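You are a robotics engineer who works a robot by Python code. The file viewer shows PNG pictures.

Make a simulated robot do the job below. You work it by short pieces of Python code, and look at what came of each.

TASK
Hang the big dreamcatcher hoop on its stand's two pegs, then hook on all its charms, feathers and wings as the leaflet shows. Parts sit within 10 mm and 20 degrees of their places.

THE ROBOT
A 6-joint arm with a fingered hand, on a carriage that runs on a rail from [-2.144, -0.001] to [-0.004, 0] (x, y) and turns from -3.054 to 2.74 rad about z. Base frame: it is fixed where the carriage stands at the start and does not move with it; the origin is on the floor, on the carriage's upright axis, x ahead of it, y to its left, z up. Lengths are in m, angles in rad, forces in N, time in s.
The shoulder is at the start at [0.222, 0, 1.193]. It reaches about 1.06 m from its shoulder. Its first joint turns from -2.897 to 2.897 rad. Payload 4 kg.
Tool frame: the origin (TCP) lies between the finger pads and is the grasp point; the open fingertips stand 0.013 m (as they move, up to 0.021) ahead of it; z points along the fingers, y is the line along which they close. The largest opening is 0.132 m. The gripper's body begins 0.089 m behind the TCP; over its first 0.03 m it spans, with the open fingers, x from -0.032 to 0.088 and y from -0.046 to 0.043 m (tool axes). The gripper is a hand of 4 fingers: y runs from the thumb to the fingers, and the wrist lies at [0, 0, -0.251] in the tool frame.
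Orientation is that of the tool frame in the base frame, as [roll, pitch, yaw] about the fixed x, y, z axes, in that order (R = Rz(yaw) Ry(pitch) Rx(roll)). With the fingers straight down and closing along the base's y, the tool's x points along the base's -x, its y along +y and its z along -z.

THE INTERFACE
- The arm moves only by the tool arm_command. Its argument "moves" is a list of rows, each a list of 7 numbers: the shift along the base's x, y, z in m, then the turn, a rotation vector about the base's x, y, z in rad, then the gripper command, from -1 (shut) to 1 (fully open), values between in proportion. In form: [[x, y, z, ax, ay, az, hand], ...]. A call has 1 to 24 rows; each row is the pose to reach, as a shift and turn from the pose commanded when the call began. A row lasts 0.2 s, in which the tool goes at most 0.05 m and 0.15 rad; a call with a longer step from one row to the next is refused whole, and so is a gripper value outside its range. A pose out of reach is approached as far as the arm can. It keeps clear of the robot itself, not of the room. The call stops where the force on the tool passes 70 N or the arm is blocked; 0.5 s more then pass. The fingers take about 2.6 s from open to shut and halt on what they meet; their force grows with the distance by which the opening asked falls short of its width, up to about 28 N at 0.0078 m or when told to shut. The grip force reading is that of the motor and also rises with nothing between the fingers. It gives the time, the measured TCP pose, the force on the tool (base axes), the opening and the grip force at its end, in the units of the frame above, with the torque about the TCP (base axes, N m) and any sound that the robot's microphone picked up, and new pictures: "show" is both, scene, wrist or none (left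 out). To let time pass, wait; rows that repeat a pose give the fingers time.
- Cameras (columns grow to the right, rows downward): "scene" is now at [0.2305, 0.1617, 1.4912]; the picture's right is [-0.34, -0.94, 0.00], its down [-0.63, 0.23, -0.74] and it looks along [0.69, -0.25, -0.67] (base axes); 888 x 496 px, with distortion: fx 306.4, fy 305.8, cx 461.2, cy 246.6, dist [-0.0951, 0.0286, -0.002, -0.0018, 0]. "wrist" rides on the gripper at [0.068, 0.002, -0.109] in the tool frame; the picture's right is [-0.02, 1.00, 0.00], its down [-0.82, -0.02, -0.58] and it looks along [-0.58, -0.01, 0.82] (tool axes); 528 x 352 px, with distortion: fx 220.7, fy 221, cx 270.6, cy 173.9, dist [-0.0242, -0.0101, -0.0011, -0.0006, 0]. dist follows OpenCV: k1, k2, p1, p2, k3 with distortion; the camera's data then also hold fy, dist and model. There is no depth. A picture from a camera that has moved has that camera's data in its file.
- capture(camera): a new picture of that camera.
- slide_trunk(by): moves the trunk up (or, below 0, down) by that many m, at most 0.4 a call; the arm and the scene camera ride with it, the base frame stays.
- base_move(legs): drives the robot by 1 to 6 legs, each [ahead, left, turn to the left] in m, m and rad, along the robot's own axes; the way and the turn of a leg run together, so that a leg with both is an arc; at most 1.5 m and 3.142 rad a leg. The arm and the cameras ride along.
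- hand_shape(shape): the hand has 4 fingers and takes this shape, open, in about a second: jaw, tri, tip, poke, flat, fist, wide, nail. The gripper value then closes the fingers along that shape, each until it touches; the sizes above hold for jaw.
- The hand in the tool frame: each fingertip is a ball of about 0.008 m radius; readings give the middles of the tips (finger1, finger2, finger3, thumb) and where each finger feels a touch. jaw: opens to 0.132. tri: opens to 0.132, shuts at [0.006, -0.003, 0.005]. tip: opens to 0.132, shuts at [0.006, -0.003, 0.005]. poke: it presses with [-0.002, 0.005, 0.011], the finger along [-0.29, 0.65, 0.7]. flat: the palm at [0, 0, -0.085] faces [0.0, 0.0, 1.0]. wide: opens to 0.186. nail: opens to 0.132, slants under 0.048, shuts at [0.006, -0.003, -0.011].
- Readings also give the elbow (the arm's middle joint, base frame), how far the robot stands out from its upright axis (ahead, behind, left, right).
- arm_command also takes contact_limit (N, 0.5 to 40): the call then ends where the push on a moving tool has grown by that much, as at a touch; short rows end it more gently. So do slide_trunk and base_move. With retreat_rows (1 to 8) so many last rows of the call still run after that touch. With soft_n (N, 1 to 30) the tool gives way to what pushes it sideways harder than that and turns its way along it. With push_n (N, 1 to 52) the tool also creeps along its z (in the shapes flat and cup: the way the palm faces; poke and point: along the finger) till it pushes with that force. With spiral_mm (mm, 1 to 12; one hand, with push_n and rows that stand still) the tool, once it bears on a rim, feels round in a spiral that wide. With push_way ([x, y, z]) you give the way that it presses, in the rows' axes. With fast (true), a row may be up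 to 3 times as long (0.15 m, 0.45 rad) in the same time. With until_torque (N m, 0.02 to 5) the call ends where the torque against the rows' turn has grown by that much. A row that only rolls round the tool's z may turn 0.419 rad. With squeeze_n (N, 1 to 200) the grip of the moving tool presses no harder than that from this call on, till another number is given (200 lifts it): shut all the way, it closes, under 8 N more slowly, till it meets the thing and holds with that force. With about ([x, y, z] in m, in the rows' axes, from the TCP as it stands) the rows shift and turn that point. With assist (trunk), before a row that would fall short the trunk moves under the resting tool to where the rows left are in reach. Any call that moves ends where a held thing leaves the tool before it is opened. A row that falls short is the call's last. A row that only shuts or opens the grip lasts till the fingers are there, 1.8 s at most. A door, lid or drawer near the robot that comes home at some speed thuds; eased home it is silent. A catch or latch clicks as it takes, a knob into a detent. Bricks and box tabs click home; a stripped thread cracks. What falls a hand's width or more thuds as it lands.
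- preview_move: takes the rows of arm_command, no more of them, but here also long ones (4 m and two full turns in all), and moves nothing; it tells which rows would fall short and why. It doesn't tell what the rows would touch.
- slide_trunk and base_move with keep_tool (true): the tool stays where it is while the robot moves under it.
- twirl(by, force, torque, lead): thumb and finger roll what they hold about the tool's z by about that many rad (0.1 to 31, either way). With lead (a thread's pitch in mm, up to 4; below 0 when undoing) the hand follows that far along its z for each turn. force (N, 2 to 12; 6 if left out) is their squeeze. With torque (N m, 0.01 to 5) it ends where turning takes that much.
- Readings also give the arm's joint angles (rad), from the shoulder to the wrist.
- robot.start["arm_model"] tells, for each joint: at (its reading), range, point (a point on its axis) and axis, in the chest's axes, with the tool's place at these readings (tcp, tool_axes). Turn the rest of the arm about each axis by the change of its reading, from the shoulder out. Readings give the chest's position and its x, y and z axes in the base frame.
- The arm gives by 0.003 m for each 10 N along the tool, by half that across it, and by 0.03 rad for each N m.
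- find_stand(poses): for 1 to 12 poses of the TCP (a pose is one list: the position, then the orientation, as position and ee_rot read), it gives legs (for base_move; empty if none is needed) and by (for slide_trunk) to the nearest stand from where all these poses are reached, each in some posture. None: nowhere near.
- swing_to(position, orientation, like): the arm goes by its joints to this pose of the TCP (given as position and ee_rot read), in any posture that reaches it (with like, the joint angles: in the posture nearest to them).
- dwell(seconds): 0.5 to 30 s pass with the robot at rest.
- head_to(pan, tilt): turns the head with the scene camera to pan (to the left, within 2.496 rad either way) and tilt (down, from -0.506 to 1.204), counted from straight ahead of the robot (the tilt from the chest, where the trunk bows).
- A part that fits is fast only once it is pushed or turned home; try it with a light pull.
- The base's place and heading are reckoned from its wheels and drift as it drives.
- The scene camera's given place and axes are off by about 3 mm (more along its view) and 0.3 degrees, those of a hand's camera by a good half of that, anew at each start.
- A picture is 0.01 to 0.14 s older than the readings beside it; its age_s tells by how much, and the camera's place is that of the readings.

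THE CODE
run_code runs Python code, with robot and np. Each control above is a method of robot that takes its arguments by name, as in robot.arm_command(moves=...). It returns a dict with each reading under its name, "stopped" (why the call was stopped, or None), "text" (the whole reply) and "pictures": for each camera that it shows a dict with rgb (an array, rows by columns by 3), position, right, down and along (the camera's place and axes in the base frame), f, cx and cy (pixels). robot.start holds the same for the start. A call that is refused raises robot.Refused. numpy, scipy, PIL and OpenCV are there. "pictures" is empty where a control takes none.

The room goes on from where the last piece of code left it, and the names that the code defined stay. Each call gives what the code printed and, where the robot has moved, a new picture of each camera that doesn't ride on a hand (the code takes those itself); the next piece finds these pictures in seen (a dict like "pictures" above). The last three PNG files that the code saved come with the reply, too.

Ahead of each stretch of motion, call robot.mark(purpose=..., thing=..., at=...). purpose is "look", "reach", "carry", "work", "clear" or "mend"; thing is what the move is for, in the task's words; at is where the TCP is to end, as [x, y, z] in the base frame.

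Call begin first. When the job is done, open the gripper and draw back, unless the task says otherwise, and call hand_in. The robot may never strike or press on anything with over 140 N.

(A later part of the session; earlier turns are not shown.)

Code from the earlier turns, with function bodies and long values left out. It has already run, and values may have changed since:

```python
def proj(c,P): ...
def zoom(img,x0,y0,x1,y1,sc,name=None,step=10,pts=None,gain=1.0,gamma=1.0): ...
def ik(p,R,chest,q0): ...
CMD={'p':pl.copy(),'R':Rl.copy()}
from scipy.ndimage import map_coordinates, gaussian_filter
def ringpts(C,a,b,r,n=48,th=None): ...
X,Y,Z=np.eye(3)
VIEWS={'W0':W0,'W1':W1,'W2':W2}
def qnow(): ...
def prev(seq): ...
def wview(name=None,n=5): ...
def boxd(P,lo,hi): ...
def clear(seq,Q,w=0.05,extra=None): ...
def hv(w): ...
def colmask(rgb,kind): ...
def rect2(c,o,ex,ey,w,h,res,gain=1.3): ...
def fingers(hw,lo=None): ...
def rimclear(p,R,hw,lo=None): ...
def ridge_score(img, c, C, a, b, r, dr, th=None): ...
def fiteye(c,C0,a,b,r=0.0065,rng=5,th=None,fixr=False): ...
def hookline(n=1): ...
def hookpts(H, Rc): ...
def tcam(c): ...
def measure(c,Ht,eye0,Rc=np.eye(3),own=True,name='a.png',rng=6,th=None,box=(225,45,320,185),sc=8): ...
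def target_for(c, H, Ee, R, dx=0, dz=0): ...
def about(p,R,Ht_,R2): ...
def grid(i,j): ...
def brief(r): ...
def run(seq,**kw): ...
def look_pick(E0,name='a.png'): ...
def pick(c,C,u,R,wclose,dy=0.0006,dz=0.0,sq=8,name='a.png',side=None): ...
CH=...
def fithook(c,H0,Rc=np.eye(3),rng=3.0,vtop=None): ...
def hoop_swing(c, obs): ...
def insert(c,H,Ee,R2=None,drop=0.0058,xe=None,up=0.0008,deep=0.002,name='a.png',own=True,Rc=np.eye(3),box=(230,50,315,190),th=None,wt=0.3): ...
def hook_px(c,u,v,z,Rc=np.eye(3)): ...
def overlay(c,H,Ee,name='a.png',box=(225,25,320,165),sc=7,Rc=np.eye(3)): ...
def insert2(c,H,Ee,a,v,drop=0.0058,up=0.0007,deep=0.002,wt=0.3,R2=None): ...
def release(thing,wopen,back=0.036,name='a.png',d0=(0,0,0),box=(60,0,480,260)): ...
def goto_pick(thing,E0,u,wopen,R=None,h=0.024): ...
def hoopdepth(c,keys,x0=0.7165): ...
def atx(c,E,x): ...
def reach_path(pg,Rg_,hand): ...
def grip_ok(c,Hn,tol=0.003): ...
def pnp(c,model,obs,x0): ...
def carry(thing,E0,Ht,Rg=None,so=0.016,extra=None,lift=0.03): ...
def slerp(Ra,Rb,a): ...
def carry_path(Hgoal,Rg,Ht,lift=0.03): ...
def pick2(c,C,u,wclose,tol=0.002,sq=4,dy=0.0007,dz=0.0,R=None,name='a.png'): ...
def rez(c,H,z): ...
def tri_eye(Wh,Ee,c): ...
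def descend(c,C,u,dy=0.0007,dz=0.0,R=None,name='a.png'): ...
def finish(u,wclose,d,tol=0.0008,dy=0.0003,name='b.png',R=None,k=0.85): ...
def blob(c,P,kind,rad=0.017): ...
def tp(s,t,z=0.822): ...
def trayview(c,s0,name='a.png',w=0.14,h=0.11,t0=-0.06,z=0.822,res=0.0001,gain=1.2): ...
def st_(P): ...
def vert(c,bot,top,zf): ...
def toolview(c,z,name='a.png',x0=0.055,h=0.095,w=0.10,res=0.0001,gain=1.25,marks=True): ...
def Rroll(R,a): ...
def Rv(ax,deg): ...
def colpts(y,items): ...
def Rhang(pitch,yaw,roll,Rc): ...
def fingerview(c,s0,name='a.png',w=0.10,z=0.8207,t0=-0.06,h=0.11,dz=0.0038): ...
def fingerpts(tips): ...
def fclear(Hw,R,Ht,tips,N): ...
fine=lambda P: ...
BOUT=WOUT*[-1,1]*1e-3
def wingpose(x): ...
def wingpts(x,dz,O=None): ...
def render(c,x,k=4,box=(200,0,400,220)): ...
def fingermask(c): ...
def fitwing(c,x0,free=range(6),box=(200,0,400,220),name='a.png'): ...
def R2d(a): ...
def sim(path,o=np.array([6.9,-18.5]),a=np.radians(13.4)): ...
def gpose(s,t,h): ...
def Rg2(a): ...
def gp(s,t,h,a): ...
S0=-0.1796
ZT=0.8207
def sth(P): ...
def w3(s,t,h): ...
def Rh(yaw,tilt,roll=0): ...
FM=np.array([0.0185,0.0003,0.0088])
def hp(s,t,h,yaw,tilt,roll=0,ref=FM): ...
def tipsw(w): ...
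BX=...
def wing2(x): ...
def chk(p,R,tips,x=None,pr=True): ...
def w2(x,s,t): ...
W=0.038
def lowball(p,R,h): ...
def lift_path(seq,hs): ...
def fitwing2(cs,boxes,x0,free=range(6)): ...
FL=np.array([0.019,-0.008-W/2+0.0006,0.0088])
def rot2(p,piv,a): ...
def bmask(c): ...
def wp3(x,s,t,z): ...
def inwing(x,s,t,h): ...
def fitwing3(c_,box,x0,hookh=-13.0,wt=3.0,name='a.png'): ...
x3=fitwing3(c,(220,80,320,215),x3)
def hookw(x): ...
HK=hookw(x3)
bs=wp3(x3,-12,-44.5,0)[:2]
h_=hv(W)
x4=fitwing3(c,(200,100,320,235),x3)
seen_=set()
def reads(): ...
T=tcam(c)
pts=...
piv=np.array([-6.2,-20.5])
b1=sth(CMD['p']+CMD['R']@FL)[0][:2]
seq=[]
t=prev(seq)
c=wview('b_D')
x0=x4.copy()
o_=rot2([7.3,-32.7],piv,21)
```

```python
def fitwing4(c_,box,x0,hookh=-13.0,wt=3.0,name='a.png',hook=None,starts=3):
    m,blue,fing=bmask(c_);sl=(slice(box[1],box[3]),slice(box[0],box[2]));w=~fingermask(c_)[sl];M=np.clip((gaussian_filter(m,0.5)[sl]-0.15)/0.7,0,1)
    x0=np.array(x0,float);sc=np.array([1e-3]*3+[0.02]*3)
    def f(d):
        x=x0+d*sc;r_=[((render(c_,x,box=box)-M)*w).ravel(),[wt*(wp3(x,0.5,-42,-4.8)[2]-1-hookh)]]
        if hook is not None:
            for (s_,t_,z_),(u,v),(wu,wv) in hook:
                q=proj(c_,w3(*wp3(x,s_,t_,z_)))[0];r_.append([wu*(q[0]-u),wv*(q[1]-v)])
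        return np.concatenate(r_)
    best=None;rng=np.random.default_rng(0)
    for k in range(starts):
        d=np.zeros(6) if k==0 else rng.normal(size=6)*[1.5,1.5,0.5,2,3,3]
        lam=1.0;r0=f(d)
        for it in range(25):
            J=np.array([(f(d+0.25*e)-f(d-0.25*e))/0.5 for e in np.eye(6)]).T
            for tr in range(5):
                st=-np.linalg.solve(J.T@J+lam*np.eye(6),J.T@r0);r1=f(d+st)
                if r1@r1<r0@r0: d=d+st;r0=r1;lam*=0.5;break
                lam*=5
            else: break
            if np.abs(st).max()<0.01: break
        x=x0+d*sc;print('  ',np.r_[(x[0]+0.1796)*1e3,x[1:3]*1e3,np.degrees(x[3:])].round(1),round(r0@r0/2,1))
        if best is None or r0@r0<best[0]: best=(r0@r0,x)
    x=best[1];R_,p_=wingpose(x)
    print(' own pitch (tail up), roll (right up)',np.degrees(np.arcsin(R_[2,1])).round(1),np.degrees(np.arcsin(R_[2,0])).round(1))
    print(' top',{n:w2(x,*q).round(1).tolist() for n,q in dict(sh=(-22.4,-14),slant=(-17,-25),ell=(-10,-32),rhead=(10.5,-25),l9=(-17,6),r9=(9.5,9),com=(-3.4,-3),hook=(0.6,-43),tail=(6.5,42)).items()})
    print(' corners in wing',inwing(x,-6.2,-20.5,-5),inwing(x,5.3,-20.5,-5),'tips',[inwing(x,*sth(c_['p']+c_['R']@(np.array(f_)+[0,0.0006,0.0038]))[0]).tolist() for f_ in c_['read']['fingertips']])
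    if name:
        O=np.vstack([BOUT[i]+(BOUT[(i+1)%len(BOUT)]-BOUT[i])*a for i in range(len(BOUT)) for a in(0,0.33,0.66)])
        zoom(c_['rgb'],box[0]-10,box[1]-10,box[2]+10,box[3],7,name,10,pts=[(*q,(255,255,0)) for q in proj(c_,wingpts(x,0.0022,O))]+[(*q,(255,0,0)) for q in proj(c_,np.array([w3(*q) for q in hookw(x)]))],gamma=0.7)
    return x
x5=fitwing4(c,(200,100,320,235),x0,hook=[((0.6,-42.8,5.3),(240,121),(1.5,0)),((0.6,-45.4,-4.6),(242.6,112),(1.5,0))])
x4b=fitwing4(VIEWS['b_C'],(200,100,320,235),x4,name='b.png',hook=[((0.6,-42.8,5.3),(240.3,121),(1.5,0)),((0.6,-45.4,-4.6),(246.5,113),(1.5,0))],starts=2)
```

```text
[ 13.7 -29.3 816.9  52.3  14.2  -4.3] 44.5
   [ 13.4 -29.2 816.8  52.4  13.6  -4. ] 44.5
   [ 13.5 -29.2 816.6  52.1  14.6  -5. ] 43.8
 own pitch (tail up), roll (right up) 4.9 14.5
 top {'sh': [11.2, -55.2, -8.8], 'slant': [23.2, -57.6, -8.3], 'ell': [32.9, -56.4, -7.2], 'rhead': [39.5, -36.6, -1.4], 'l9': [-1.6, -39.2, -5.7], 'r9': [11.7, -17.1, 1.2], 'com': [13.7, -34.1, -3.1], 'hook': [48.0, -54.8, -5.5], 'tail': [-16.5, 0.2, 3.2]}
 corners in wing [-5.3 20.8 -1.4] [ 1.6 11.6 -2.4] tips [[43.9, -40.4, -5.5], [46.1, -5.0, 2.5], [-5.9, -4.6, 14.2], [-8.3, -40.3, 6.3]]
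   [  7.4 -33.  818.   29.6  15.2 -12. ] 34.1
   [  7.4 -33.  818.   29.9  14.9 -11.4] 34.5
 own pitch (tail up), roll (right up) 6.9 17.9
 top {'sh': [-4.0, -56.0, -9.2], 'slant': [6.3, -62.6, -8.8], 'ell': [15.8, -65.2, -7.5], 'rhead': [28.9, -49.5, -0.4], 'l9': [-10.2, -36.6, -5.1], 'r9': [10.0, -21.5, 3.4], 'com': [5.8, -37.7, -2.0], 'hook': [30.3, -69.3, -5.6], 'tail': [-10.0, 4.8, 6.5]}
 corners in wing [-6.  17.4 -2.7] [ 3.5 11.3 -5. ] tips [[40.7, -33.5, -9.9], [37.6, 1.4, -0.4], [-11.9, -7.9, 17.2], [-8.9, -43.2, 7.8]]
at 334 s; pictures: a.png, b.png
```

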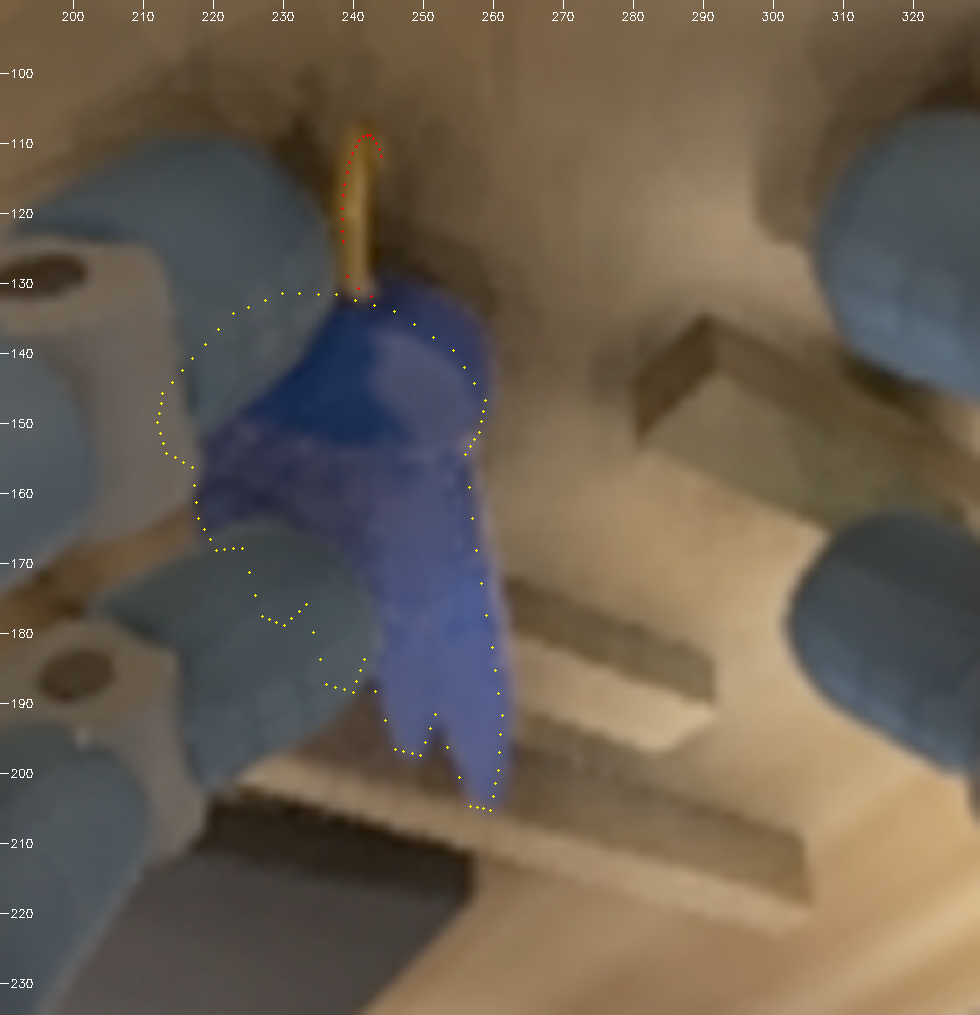

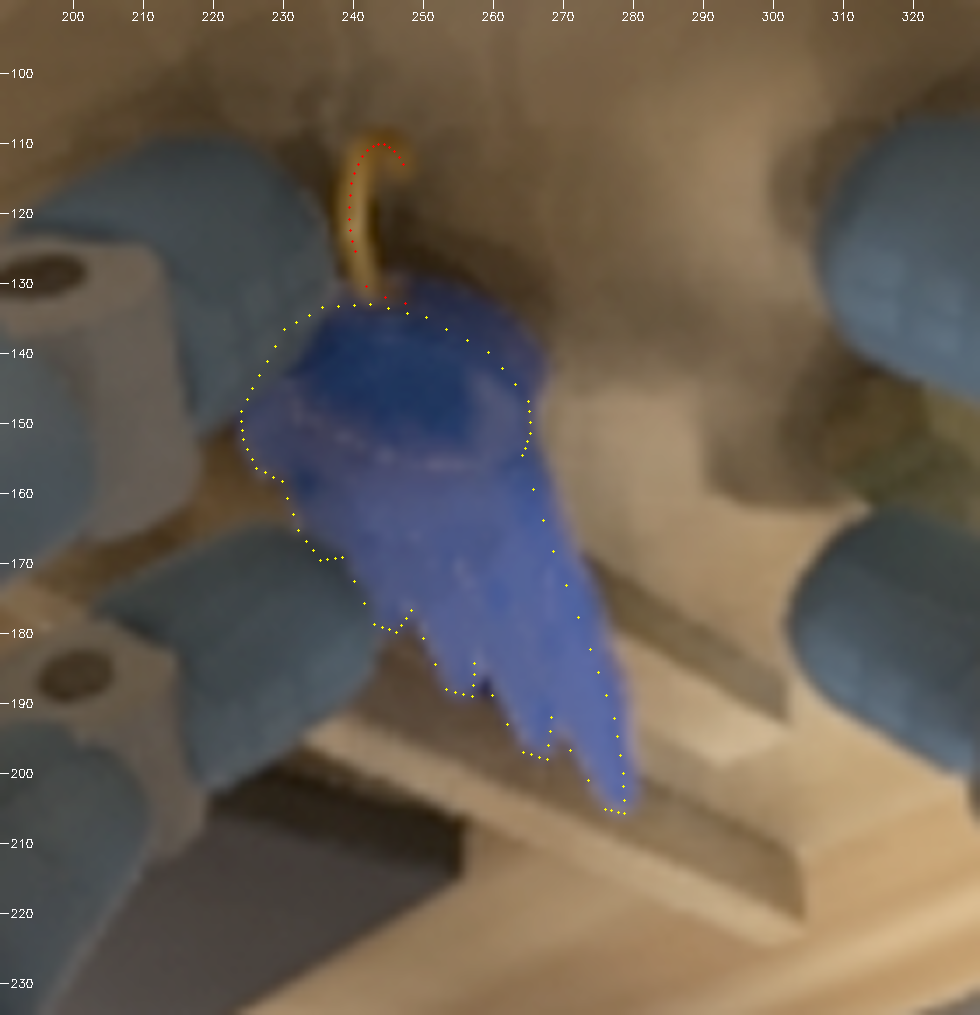

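```python
def fpts2(tips):
    P=[]
    for f in tips:
        sg=np.sign(f[1]);p=np.array(f)+[0,0.0006+sg*0.002,0.0038];L=[p.copy()]
        for k in range(14):
            a=np.radians(30 if k<3 else 45);p=p+0.003*np.array([0,sg*np.sin(a),-np.cos(a)]);L.append(p.copy())
        P+=L
    return np.array(P)
BX['floor']=([-200,-200,-30],[300,60,-13.4])
def chk(p,R,tips,x=None,pr=True):
    P=sth(fpts2(tips)@R.T+p).reshape(4,-1,3);o={}
    for k,(lo,hi) in BX.items(): o[k]=(boxd(P.reshape(-1,3),np.array(lo),np.array(hi))-9.7).reshape(4,-1).min(1).round(1)
    if x is not None:
        W_=np.vstack([wing2(x),hookw(x)]);o['wing']=(np.linalg.norm(P[:,:,None]-W_[None,None],axis=3).min((1,2))-9.7).round(1)
    return o
def FLw(w): return np.array([0.019,-0.008-w/2+0.0006,0.0088])
def RLw(w): return np.array([-0.018,-0.008-w/2+0.0006,0.0088])
def show(seq,x,keys=('rail','floor','blk','blk2','wing')):
    for p,R,h in seq:
        w=(h+1)/2*0.132;o=chk(p,R,tipsw(w),x,False);B=sth((tipsw(w)+[0,0.0006,0.0038])@R.T+p)
        print('FL',B[3].round(1),'RL',B[2].round(1),'FRh',B[0,2].round(1),{k:(o[k].tolist() if k=='wing' else float(o[k].min())) for k in keys})
print('now',chk(c['p'],c['R'],np.array(c['read']['fingertips']),x5))
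W=0.038;h_=hv(W)
seq=[(*hp(38.0,-64.0,-3.2,53,-19,-4,FLw(W)),h_),(*hp(31.5,-68.8,-2.2,52.5,-18.5,-6.5,FLw(W)),h_),(*hp(24,-69.8,-2.0,52,-16,-7,FLw(W)),h_),(*hp(19.8,-68.3,-2.2,52,-9,-7,FLw(W)),h_),(*hp(19.5,-67.6,-2.8,52,-3.5,-7,FLw(W)),h_),(*hp(19.5,-67.6,-3.1,52,-1,-7,FLw(W)),h_)]
show(seq,x5)
Q_=[];q=qnow()
for p,R,h in seq: q,e=ik(p,R,CH,q);Q_.append(q)
print(np.round(Q_[-1],2),(clear(seq,Q_,0.04)['dream']*1e3).round())
print(prev(seq))
```

```text
now {'rail': array([87.8, 61.1, 26.7, 49.8]), 'floor': array([ 2. , 13.3, 11.4,  0.2]), 'blk': array([58.6, 33.4, 15.6, 44.3]), 'blk2': array([13.1,  4.9, 27.7, 32.9]), 'blk3': array([ 1. , 30.1, 67.3, 52.3]), 'wing': array([29.1, 29.7,  6.4, -1.3])}
FL [ 38.  -64.   -3.2] RL [ 10.1 -42.9   8.8] FRh 0.7 {'rail': 24.7, 'floor': 0.4, 'blk': 18.2, 'blk2': 7.8, 'wing': [26.6, 27.6, 6.4, 0.8]}
FL [ 31.5 -68.8  -2.2] RL [  3.7 -47.4   9.5] FRh 3.9 {'rail': 18.8, 'floor': 1.3, 'blk': 22.2, 'blk2': 8.8, 'wing': [19.8, 21.8, 7.1, 4.3]}
FL [ 24.  -69.8  -2. ] RL [ -4.  -47.9   8.2] FRh 4.6 {'rail': 11.3, 'floor': 1.5, 'blk': 22.0, 'blk2': 4.5, 'wing': [13.0, 16.5, 7.0, 5.4]}
FL [ 19.8 -68.3  -2.2] RL [ -9.  -45.8   3.6] FRh 4.5 {'rail': 4.9, 'floor': 1.3, 'blk': 16.1, 'blk2': 1.4, 'wing': [10.2, 12.7, 5.3, 4.0]}
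FL [ 19.5 -67.6  -2.8] RL [ -9.6 -44.9  -0.5] FRh 3.8 {'rail': 2.8, 'floor': 0.7, 'blk': 12.9, 'blk2': 0.3, 'wing': [10.1, 11.6, 3.0, 3.2]}
FL [ 19.5 -67.6  -3.1] RL [ -9.7 -44.8  -2.5] FRh 3.5 {'rail': 1.8, 'floor': 0.4, 'blk': 11.8, 'blk2': -0.2, 'wing': [10.0, 11.1, 2.4, 3.0]}
[ 0.37  1.18  0.    1.18 -0.1   0.88  2.37] [80. 70. 55. 34. 19. 11.]
every row is in reach
fingertips at the last pose, as now bent (base frame): [[0.676, -0.294, 0.828], [0.66, -0.261, 0.829], [0.708, -0.237, 0.822], [0.725, -0.27, 0.822]]
at 334 s; pictures: scene
```

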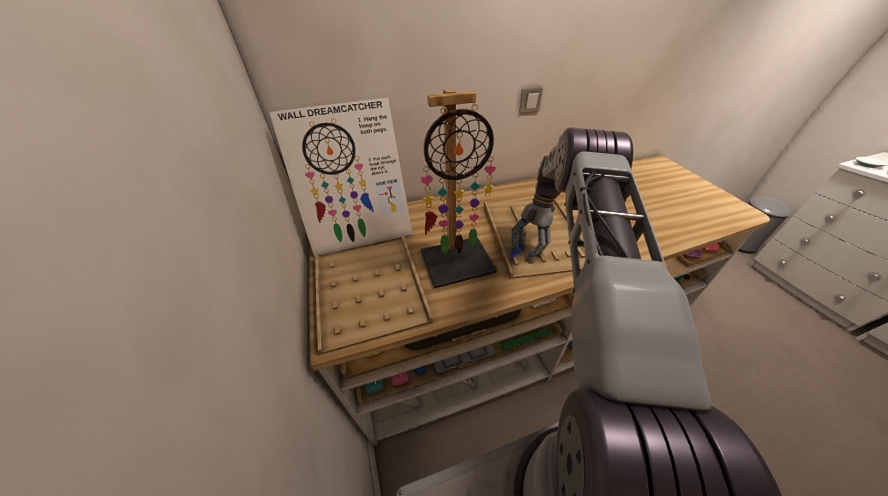

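```python
W=0.034;h_=hv(W);wa=0.038
seq=[(*hp(38.0,-64.0,-3.2,53,-19,-4,FLw(wa)),hv(wa)),(*hp(31.5,-68.8,-2.2,52.5,-18.5,-6,FLw(W)),h_),(*hp(24,-69.8,-2.0,52,-16,-6.5,FLw(W)),h_),(*hp(19.8,-68.3,-2.2,52,-9,-6.5,FLw(W)),h_),(*hp(19.4,-67.8,-2.9,52,-3.5,-6.5,FLw(W)),h_),(*hp(19.4,-67.8,-3.3,52,-1,-6.5,FLw(W)),h_)]
show(seq,x5)
t=prev(seq);assert t.startswith('every'),t
r=run(seq,contact_limit=3)
c=wview('b_E');print('pose-cmd',(1e3*(c['p_cam']-c['p_cmd'])).round(1),(1e3*(c['p_read']-c['p_cmd'])).round(1))
fingerview(c,S0,None,0.12,t0=-0.10,h=0.13,z=0.8207)
zoom(c['rgb'],190,60,350,240,7,'b.png',10,gamma=0.7)
x6=fitwing4(c,(220,80,320,235),x5,starts=2)
```

```text
FL [ 38.  -64.   -3.2] RL [ 10.1 -42.9   8.8] FRh 0.7 {'rail': 24.7, 'floor': 0.4, 'blk': 18.2, 'blk2': 7.8, 'wing': [26.6, 27.6, 6.4, 0.8]}
FL [ 31.5 -68.8  -2.2] RL [  3.7 -47.4   9.5] FRh 3.1 {'rail': 18.8, 'floor': 1.3, 'blk': 22.2, 'blk2': 7.5, 'wing': [16.0, 17.9, 7.1, 4.3]}
FL [ 24.  -69.8  -2. ] RL [ -4.  -47.9   8.2] FRh 3.7 {'rail': 11.3, 'floor': 1.5, 'blk': 20.6, 'blk2': 4.4, 'wing': [9.3, 12.8, 7.0, 5.4]}
FL [ 19.8 -68.3  -2.2] RL [ -9.  -45.8   3.6] FRh 3.5 {'rail': 4.9, 'floor': 1.3, 'blk': 13.5, 'blk2': 1.9, 'wing': [6.2, 8.7, 5.3, 4.1]}
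FL [ 19.4 -67.8  -2.9] RL [ -9.7 -45.1  -0.6] FRh 2.8 {'rail': 2.7, 'floor': 0.6, 'blk': 10.2, 'blk2': 0.8, 'wing': [5.9, 7.3, 3.2, 3.3]}
FL [ 19.4 -67.8  -3.3] RL [ -9.8 -45.   -2.7] FRh 2.4 {'rail': 1.7, 'floor': 0.2, 'blk': 9.0, 'blk2': 0.3, 'wing': [5.7, 6.8, 2.5, 3.2]}
t 336.5 stop None p [0.6954, -0.2651, 0.8297] err [ 0.3 -1.1  0.5] F [-0.5, -0.4, 0.7] w 0.0356 gf 0.0 touch None ch [0.0706, 0.0005, 1.1928] []
pose-cmd [-0.7  0.7  1.5] [ 0.3 -1.1  0.5]
  tip s,t,h 49.3 -27.8 3.1
  tip s,t,h 21.1 -6.0 3.8
  tip s,t,h -9.2 -45.5 -2.1
  tip s,t,h 19.8 -67.8 -1.5
   [ 12.9 -28.9 817.   52.3  15.1  -5. ] 23.6
   [ 13.  -29.1 817.4  52.6  14.3  -3.9] 23.5
 own pitch (tail up), roll (right up) 5.5 13.7
 top {'sh': [10.8, -55.1, -7.8], 'slant': [22.8, -57.4, -7.6], 'ell': [32.6, -56.1, -6.6], 'rhead': [39.1, -36.2, -1.1], 'l9': [-2.0, -39.2, -4.6], 'r9': [11.3, -17.0, 2.0], 'com': [13.2, -34.0, -2.3], 'hook': [47.7, -54.5, -5.2], 'tail': [-17.0, 0.1, 4.4]}
 corners in wing [-5.2 20.3 -2.5] [ 1.6 11.1 -3.3] tips [[24.0, -27.8, 3.5], [24.3, 7.8, 0.6], [-25.6, 8.2, 6.6], [-25.4, -28.1, 10.9]]
at 337 s; pictures: scene, b.png, a.png
```

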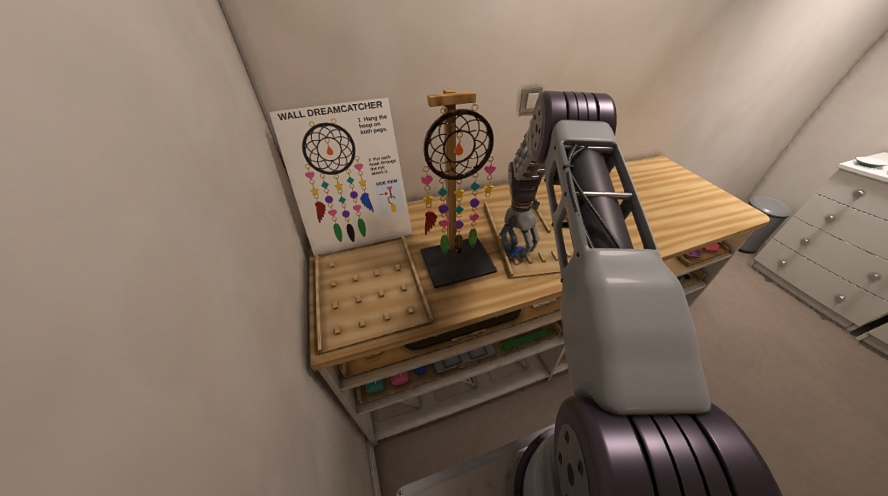

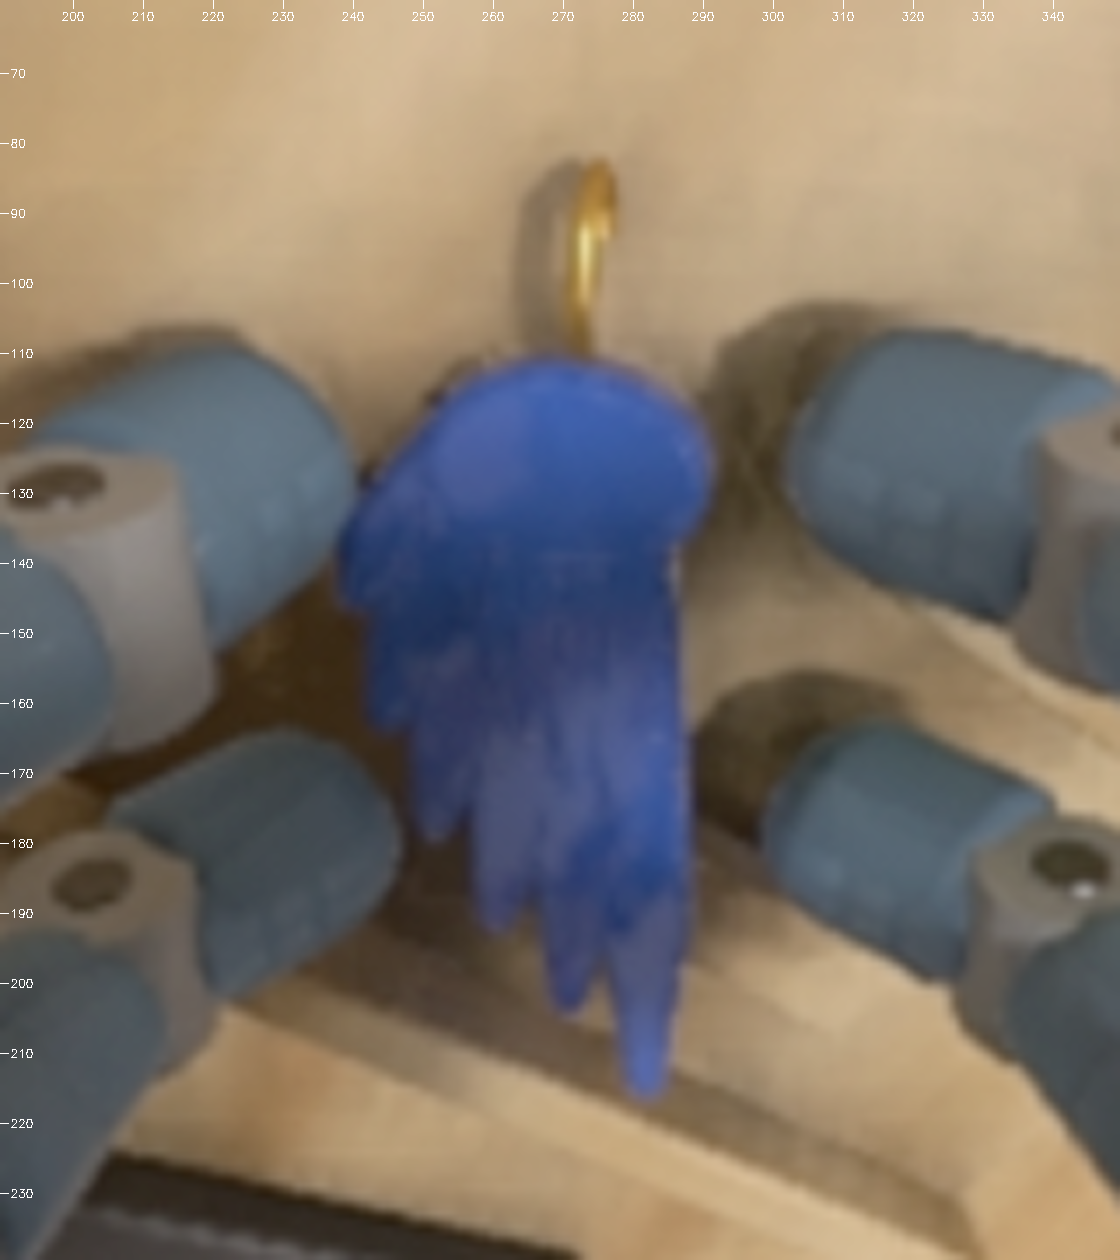

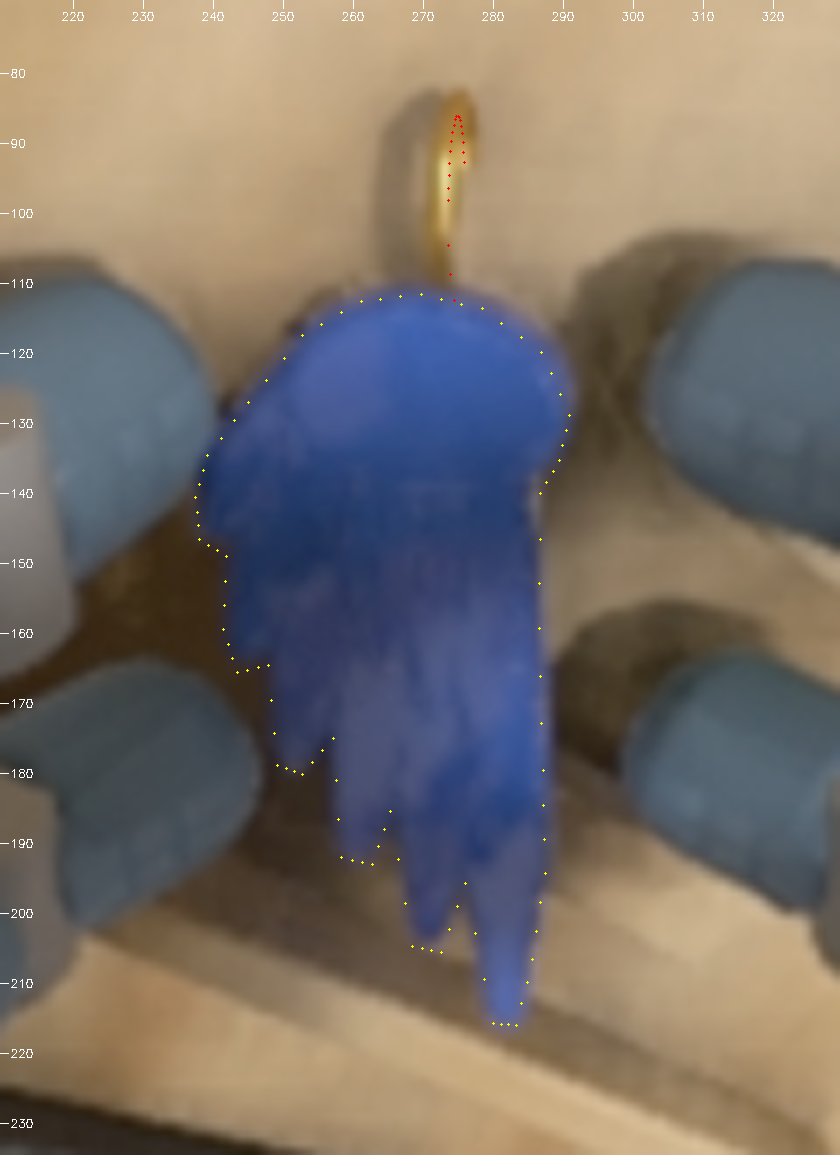

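```python
print('now',chk(c['p'],c['R'],np.array(c['read']['fingertips']),x6))
rl0=sth(CMD['p']+CMD['R']@RLw(W))[0];u=np.array([np.cos(np.radians(50)),np.sin(np.radians(50))])
seq=[]
for d,yaw,hh in((1.0,51.2,-3.7),(2.6,49.8,-3.9),(4.2,48.4,-3.9),(5.4,47.5,-3.9),(5.4,47.5,-3.9),(3.0,46.5,-3.7)):
    q_=rl0[:2]+u*d;seq.append((*hp(q_[0],q_[1],hh,yaw,0,-6.5,RLw(W)),h_))
show(seq,x6)
t=prev(seq);assert t.startswith('every'),t
r=run(seq,contact_limit=3)
c=wview('b_F');print('pose-cmd',(1e3*(c['p_cam']-c['p_cmd'])).round(1),(1e3*(c['p_read']-c['p_cmd'])).round(1))
fingerview(c,S0,None,0.12,t0=-0.10,h=0.13,z=0.8207)
zoom(c['rgb'],190,60,350,240,7,'b.png',10,gamma=0.7)
x0=x6.copy();x0[0]+=0.0015;x0[1]+=0.002;x0[3]=np.radians(48.5);x0[4]=np.radians(10);x0[5]=np.radians(-2)
x7=fitwing4(c,(220,80,320,235),x0,starts=3)
```

```text
now {'rail': array([65. , 37. ,  2.5, 26.1]), 'floor': array([7. , 7.7, 1.3, 2. ]), 'blk': array([36.7,  9.6, 17.4, 41.1]), 'blk2': array([ 0.7,  9.3, 46.7, 43.9]), 'blk3': array([25.2, 51. , 88.6, 72.4]), 'wing': array([6.1, 7.2, 1.6, 3.7])}
FL [ 19.7 -67.4  -3.7] RL [ -9.1 -44.3  -3.7] FRh 2.0 {'rail': 1.4, 'floor': -0.2, 'blk': 9.6, 'blk2': 0.0, 'wing': [6.2, 7.6, 0.9, 2.5]}
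FL [ 20.2 -66.9  -3.9] RL [ -8.1 -43.   -3.9] FRh 1.8 {'rail': 1.9, 'floor': -0.4, 'blk': 11.5, 'blk2': 0.2, 'wing': [7.2, 9.2, -0.5, 1.9]}
FL [ 20.6 -66.4  -3.9] RL [ -7.1 -41.8  -3.9] FRh 1.8 {'rail': 2.5, 'floor': -0.4, 'blk': 13.2, 'blk2': 0.7, 'wing': [8.2, 10.7, -2.1, 1.3]}
FL [ 21.  -65.9  -3.9] RL [ -6.3 -40.9  -3.9] FRh 1.8 {'rail': 3.0, 'floor': -0.4, 'blk': 12.2, 'blk2': 1.1, 'wing': [9.0, 11.9, -3.3, 0.9]}
FL [ 21.  -65.9  -3.9] RL [ -6.3 -40.9  -3.9] FRh 1.8 {'rail': 3.0, 'floor': -0.4, 'blk': 12.2, 'blk2': 1.1, 'wing': [9.0, 11.9, -3.3, 0.9]}
FL [ 19.  -68.2  -3.7] RL [ -7.8 -42.7  -3.7] FRh 2.0 {'rail': 1.9, 'floor': -0.2, 'blk': 13.9, 'blk2': 3.0, 'wing': [6.6, 9.6, -0.9, 3.1]}
t 338.1 stop None p [0.6947, -0.2669, 0.8289] err [-0.3 -0.5  0.4] F [0.7, 0.5, 0.2] w 0.036 gf 0.0 touch None ch [0.0705, 0.0005, 1.1928] []
pose-cmd [0.7 0.8 1. ] [-0.3 -0.5  0.4]
  tip s,t,h 52.2 -31.6 2.6
  tip s,t,h 26.2 -7.1 2.6
  tip s,t,h -7.7 -43.6 -3.7
  tip s,t,h 19.0 -68.5 -2.3
   [ 16.2 -25.9 818.   57.   13.7  -0.9] 30.7
   [ 16.2 -25.9 817.6  57.5  10.5   0.6] 31.0
   [ 16.6 -26.1 818.   58.    4.1   4.6] 36.9
 own pitch (tail up), roll (right up) 6.7 11.9
 top {'sh': [15.8, -52.1, -6.8], 'slant': [28.0, -53.5, -7.0], 'ell': [37.6, -51.5, -6.3], 'rhead': [42.9, -31.1, -1.3], 'l9': [1.9, -37.1, -3.4], 'r9': [13.7, -13.9, 2.5], 'com': [16.8, -30.8, -1.6], 'hook': [52.6, -48.7, -5.4], 'tail': [-15.6, 1.1, 5.7]}
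 corners in wing [-8.2 21.4 -3.2] [-2.  11.7 -3.4] tips [[15.9, -32.6, 6.0], [21.9, 2.2, 0.6], [-27.5, 10.6, 3.5], [-33.2, -24.9, 10.4]]
at 338 s; pictures: scene, b.png, a.png
```

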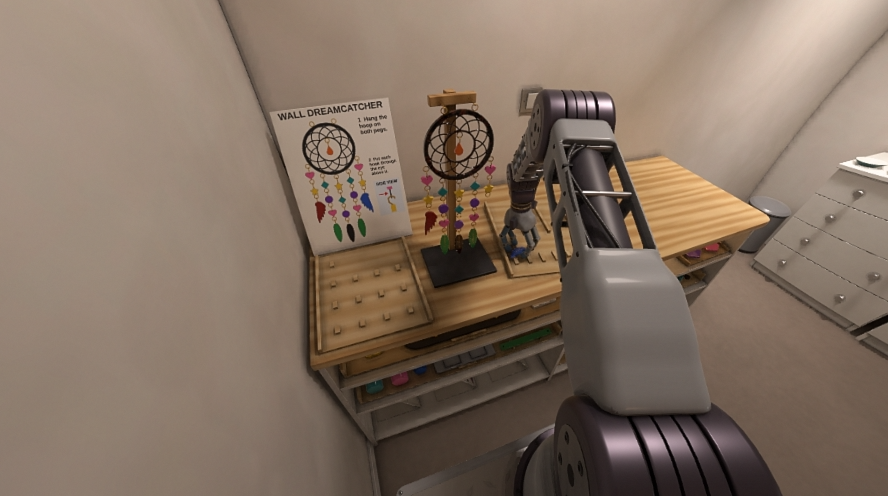

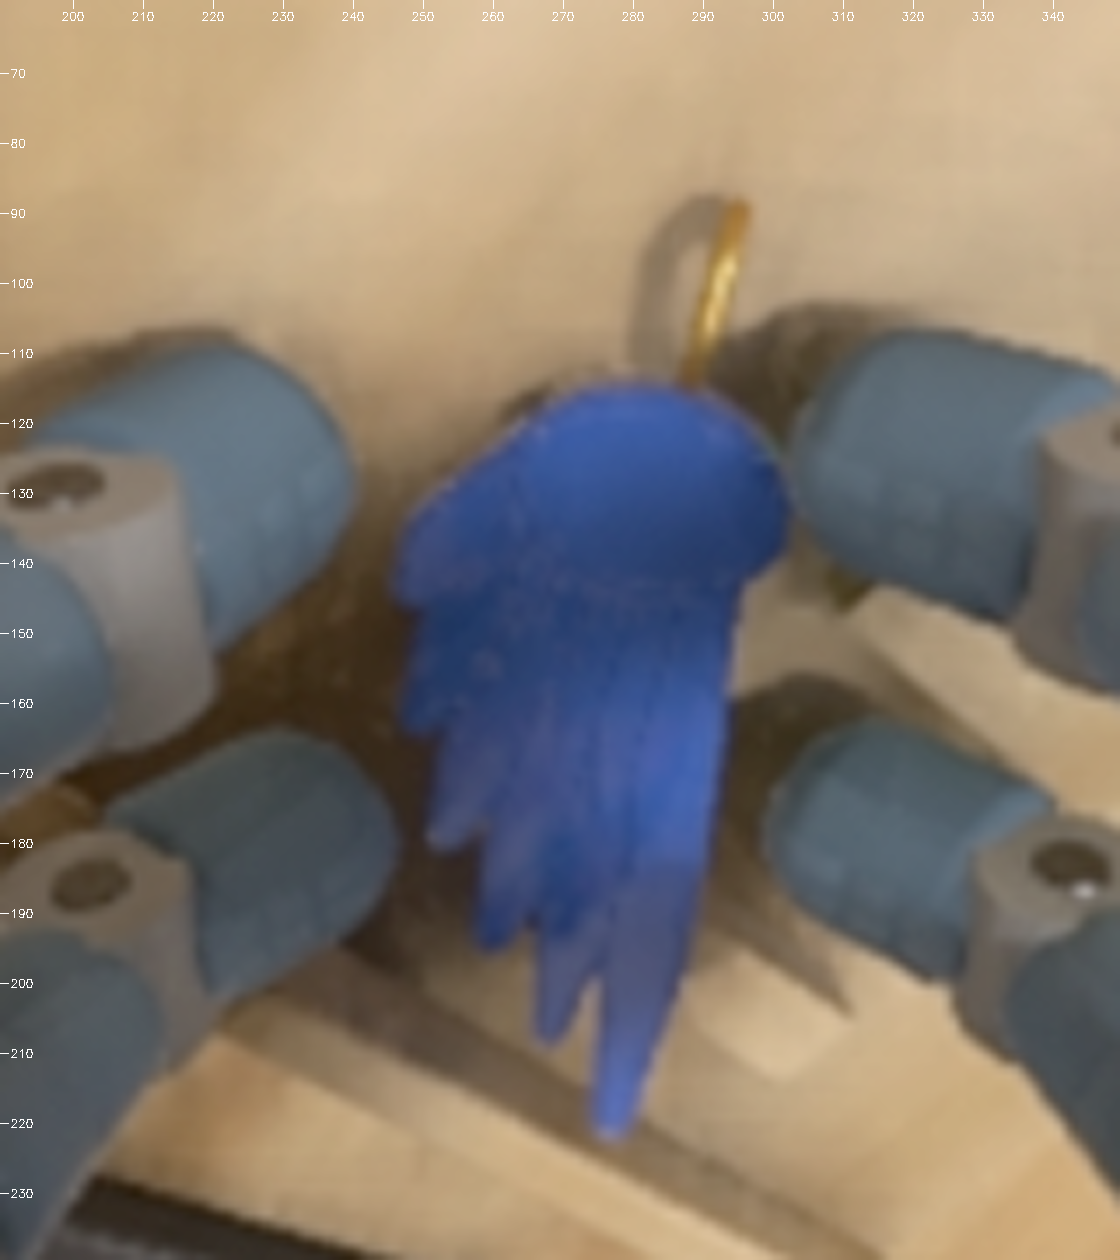

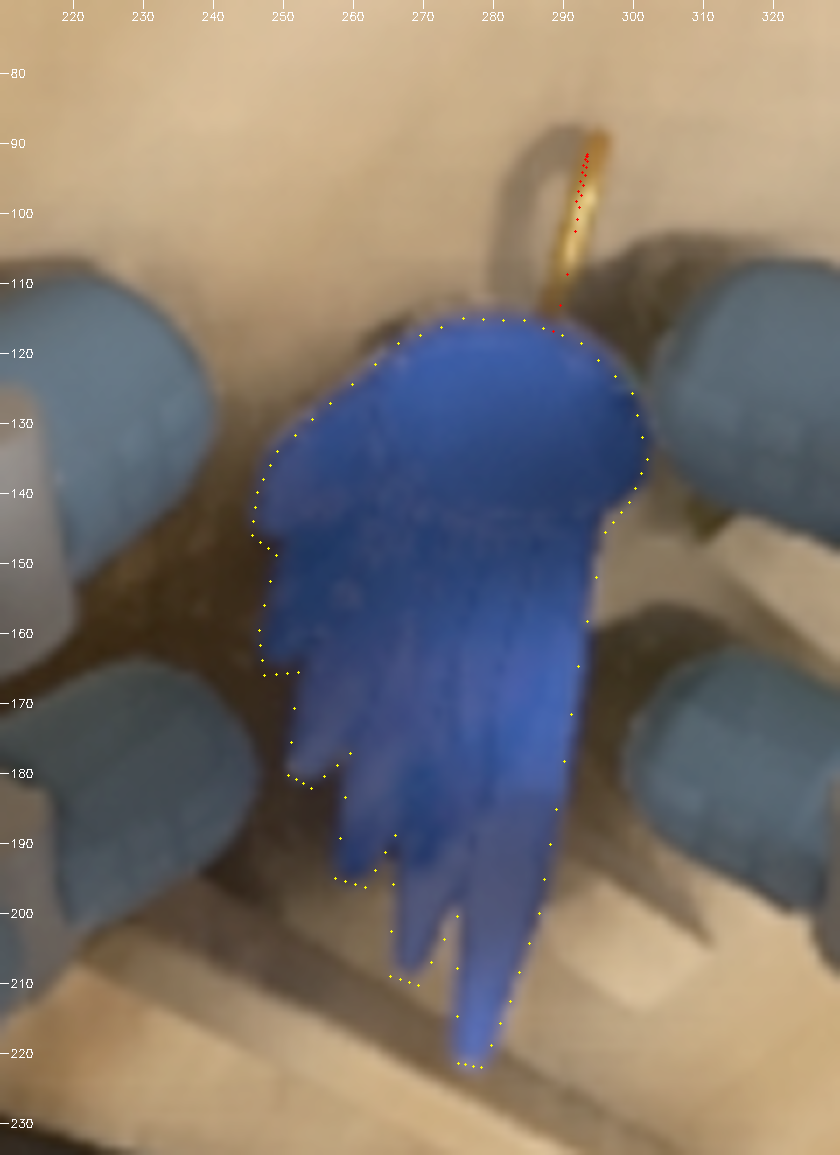

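```python
def xw_at(yaw,pivw=(-5.2,16.6),piv=(-0.5,-20.5)):
    a=np.radians(yaw);Rm=np.array([[np.cos(a),-np.sin(a)],[np.sin(a),np.cos(a)]]);o=np.array(piv)-Rm@np.array(pivw)
    hk=o+Rm@np.array([0.5,-42]);tl=np.arctan2(4.9,-20.5-hk[1])
    return np.array([S0+o[0]*1e-3,o[1]*1e-3,ZT+(-2.7+(o[1]+20.5)*np.tan(tl))*1e-3,a,tl,0])
xt=xw_at(48.5);fm=wp3(xt,-3.7,-27.3,0);print('target front mid',fm,'top faces',[w2(xt,*q).round(1).tolist() for q in[(10.5,-26),(9.5,9),(-17,6),(-17,-25)]])
print('cmd mid',sth(CMD['p']+CMD['R']@FM).round(1),'seen',sth(c['p']+c['R']@FM).round(1))
f0=sth(CMD['p']+CMD['R']@FM)[0];off=sth(c['p']+c['R']@FM)[0]-f0
ft=np.array([fm[0],fm[1]])-0.4*off[:2]
seq=[]
for a,w_,roll,hl in((0.25,0.0305,-6,-3.6),(0.55,0.029,-5,-3.6),(0.85,0.029,-3.8,-3.7),(1.0,0.029,-3,-3.7)):
    q_=f0[:2]+a*(ft-f0[:2]);hm=hl+(8+w_*500)*np.sin(np.radians(-roll))
    seq.append((*hp(q_[0],q_[1],hm,46.5+2*a,0,roll),hv(0.029)))
show(seq,x7);show(seq[-1:],xt)
t=prev(seq);assert t.startswith('every'),t
r=run(seq,contact_limit=3,squeeze_n=3)
c=wview('b_G');print('pose-cmd',(1e3*(c['p_cam']-c['p_cmd'])).round(1),(1e3*(c['p_read']-c['p_cmd'])).round(1))
fingerview(c,S0,None,0.12,t0=-0.10,h=0.13,z=0.8207)
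zoom(c['rgb'],190,60,350,240,7,'b.png',10,gamma=0.7)
x8=fitwing4(c,(220,80,320,235),xt,starts=3)
```

```text
target front mid [ 33.3731 -48.259   -6.6357] top faces [[41.8, -37.2, -2.8], [14.9, -15.0, 0.3], [-0.4, -36.6, -2.8], [22.8, -56.9, -5.6]]
cmd mid [[ 35.5 -50.   -0.9]] seen [[ 35.4 -50.3  -0.1]]
FL [ 20.3 -66.1  -3.5] RL [ -6.7 -40.8  -3.5] FRh 1.2 {'rail': 3.0, 'floor': 0.0, 'blk': 11.2, 'blk2': 3.2, 'wing': [-1.7, 2.6, 0.7, 4.4]}
FL [ 19.8 -65.7  -3.6] RL [ -7.5 -40.7  -3.6] FRh 0.3 {'rail': 2.7, 'floor': -0.0, 'blk': 9.9, 'blk2': 2.1, 'wing': [-2.3, 2.2, 1.0, 4.1]}
FL [ 19.4 -65.3  -3.7] RL [ -8.2 -40.6  -3.7] FRh -0.7 {'rail': 2.3, 'floor': -0.1, 'blk': 8.6, 'blk2': 0.9, 'wing': [-2.9, 1.7, 1.4, 3.9]}
FL [ 19.1 -65.1  -3.7] RL [ -8.6 -40.6  -3.7] FRh -1.3 {'rail': 2.2, 'floor': -0.1, 'blk': 7.9, 'blk2': 0.3, 'wing': [-3.1, 1.5, 1.6, 3.8]}
FL [ 19.1 -65.1  -3.7] RL [ -8.6 -40.6  -3.7] FRh -1.3 {'rail': 2.2, 'floor': -0.1, 'blk': 7.9, 'blk2': 0.3, 'wing': [1.5, 2.3, 1.3, 0.4]}
t 339.2 stop None p [0.6934, -0.2647, 0.8283] err [-0.2 -0.8  1.4] F [-1.0, 0.2, -0.3] w 0.0281 gf 0.1 touch None ch [0.0705, 0.0004, 1.1928] []
pose-cmd [-0.2 -0.8  1. ] [-0.2 -0.8  1.4]
  tip s,t,h 48.6 -30.5 0.3
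  tip s,t,h 22.7 -6.5 0.3
  tip s,t,h -8.0 -40.5 -3.6
  tip s,t,h 20.3 -64.9 -3.6
   [ 14.9 -24.8 817.4  54.6   1.5   5.3] 18.5
   [ 14.7 -24.7 817.2  54.5   4.6   2.8] 22.9
   [ 15.  -24.9 817.5  54.8  -2.    8.1] 17.4
 own pitch (tail up), roll (right up) 5.5 -6.3
 top {'sh': [13.9, -51.2, 0.1], 'slant': [25.9, -53.1, -1.5], 'ell': [35.6, -51.4, -3.0], 'rhead': [41.5, -30.7, -4.5], 'l9': [0.8, -35.3, 1.4], 'r9': [13.4, -11.9, -1.2], 'com': [15.8, -29.3, -0.9], 'hook': [50.5, -49.1, -5.2], 'tail': [-15.1, 4.7, 2.3]}
 corners in wing [-8.2 19.5 -4.7] [-1.7 10.2 -3. ] tips [[14.1, -30.1, 8.0], [19.0, 4.7, 5.1], [-25.7, 9.6, -4.2], [-29.6, -27.4, -1.1]]
at 339 s; pictures: scene, b.png, a.png
```

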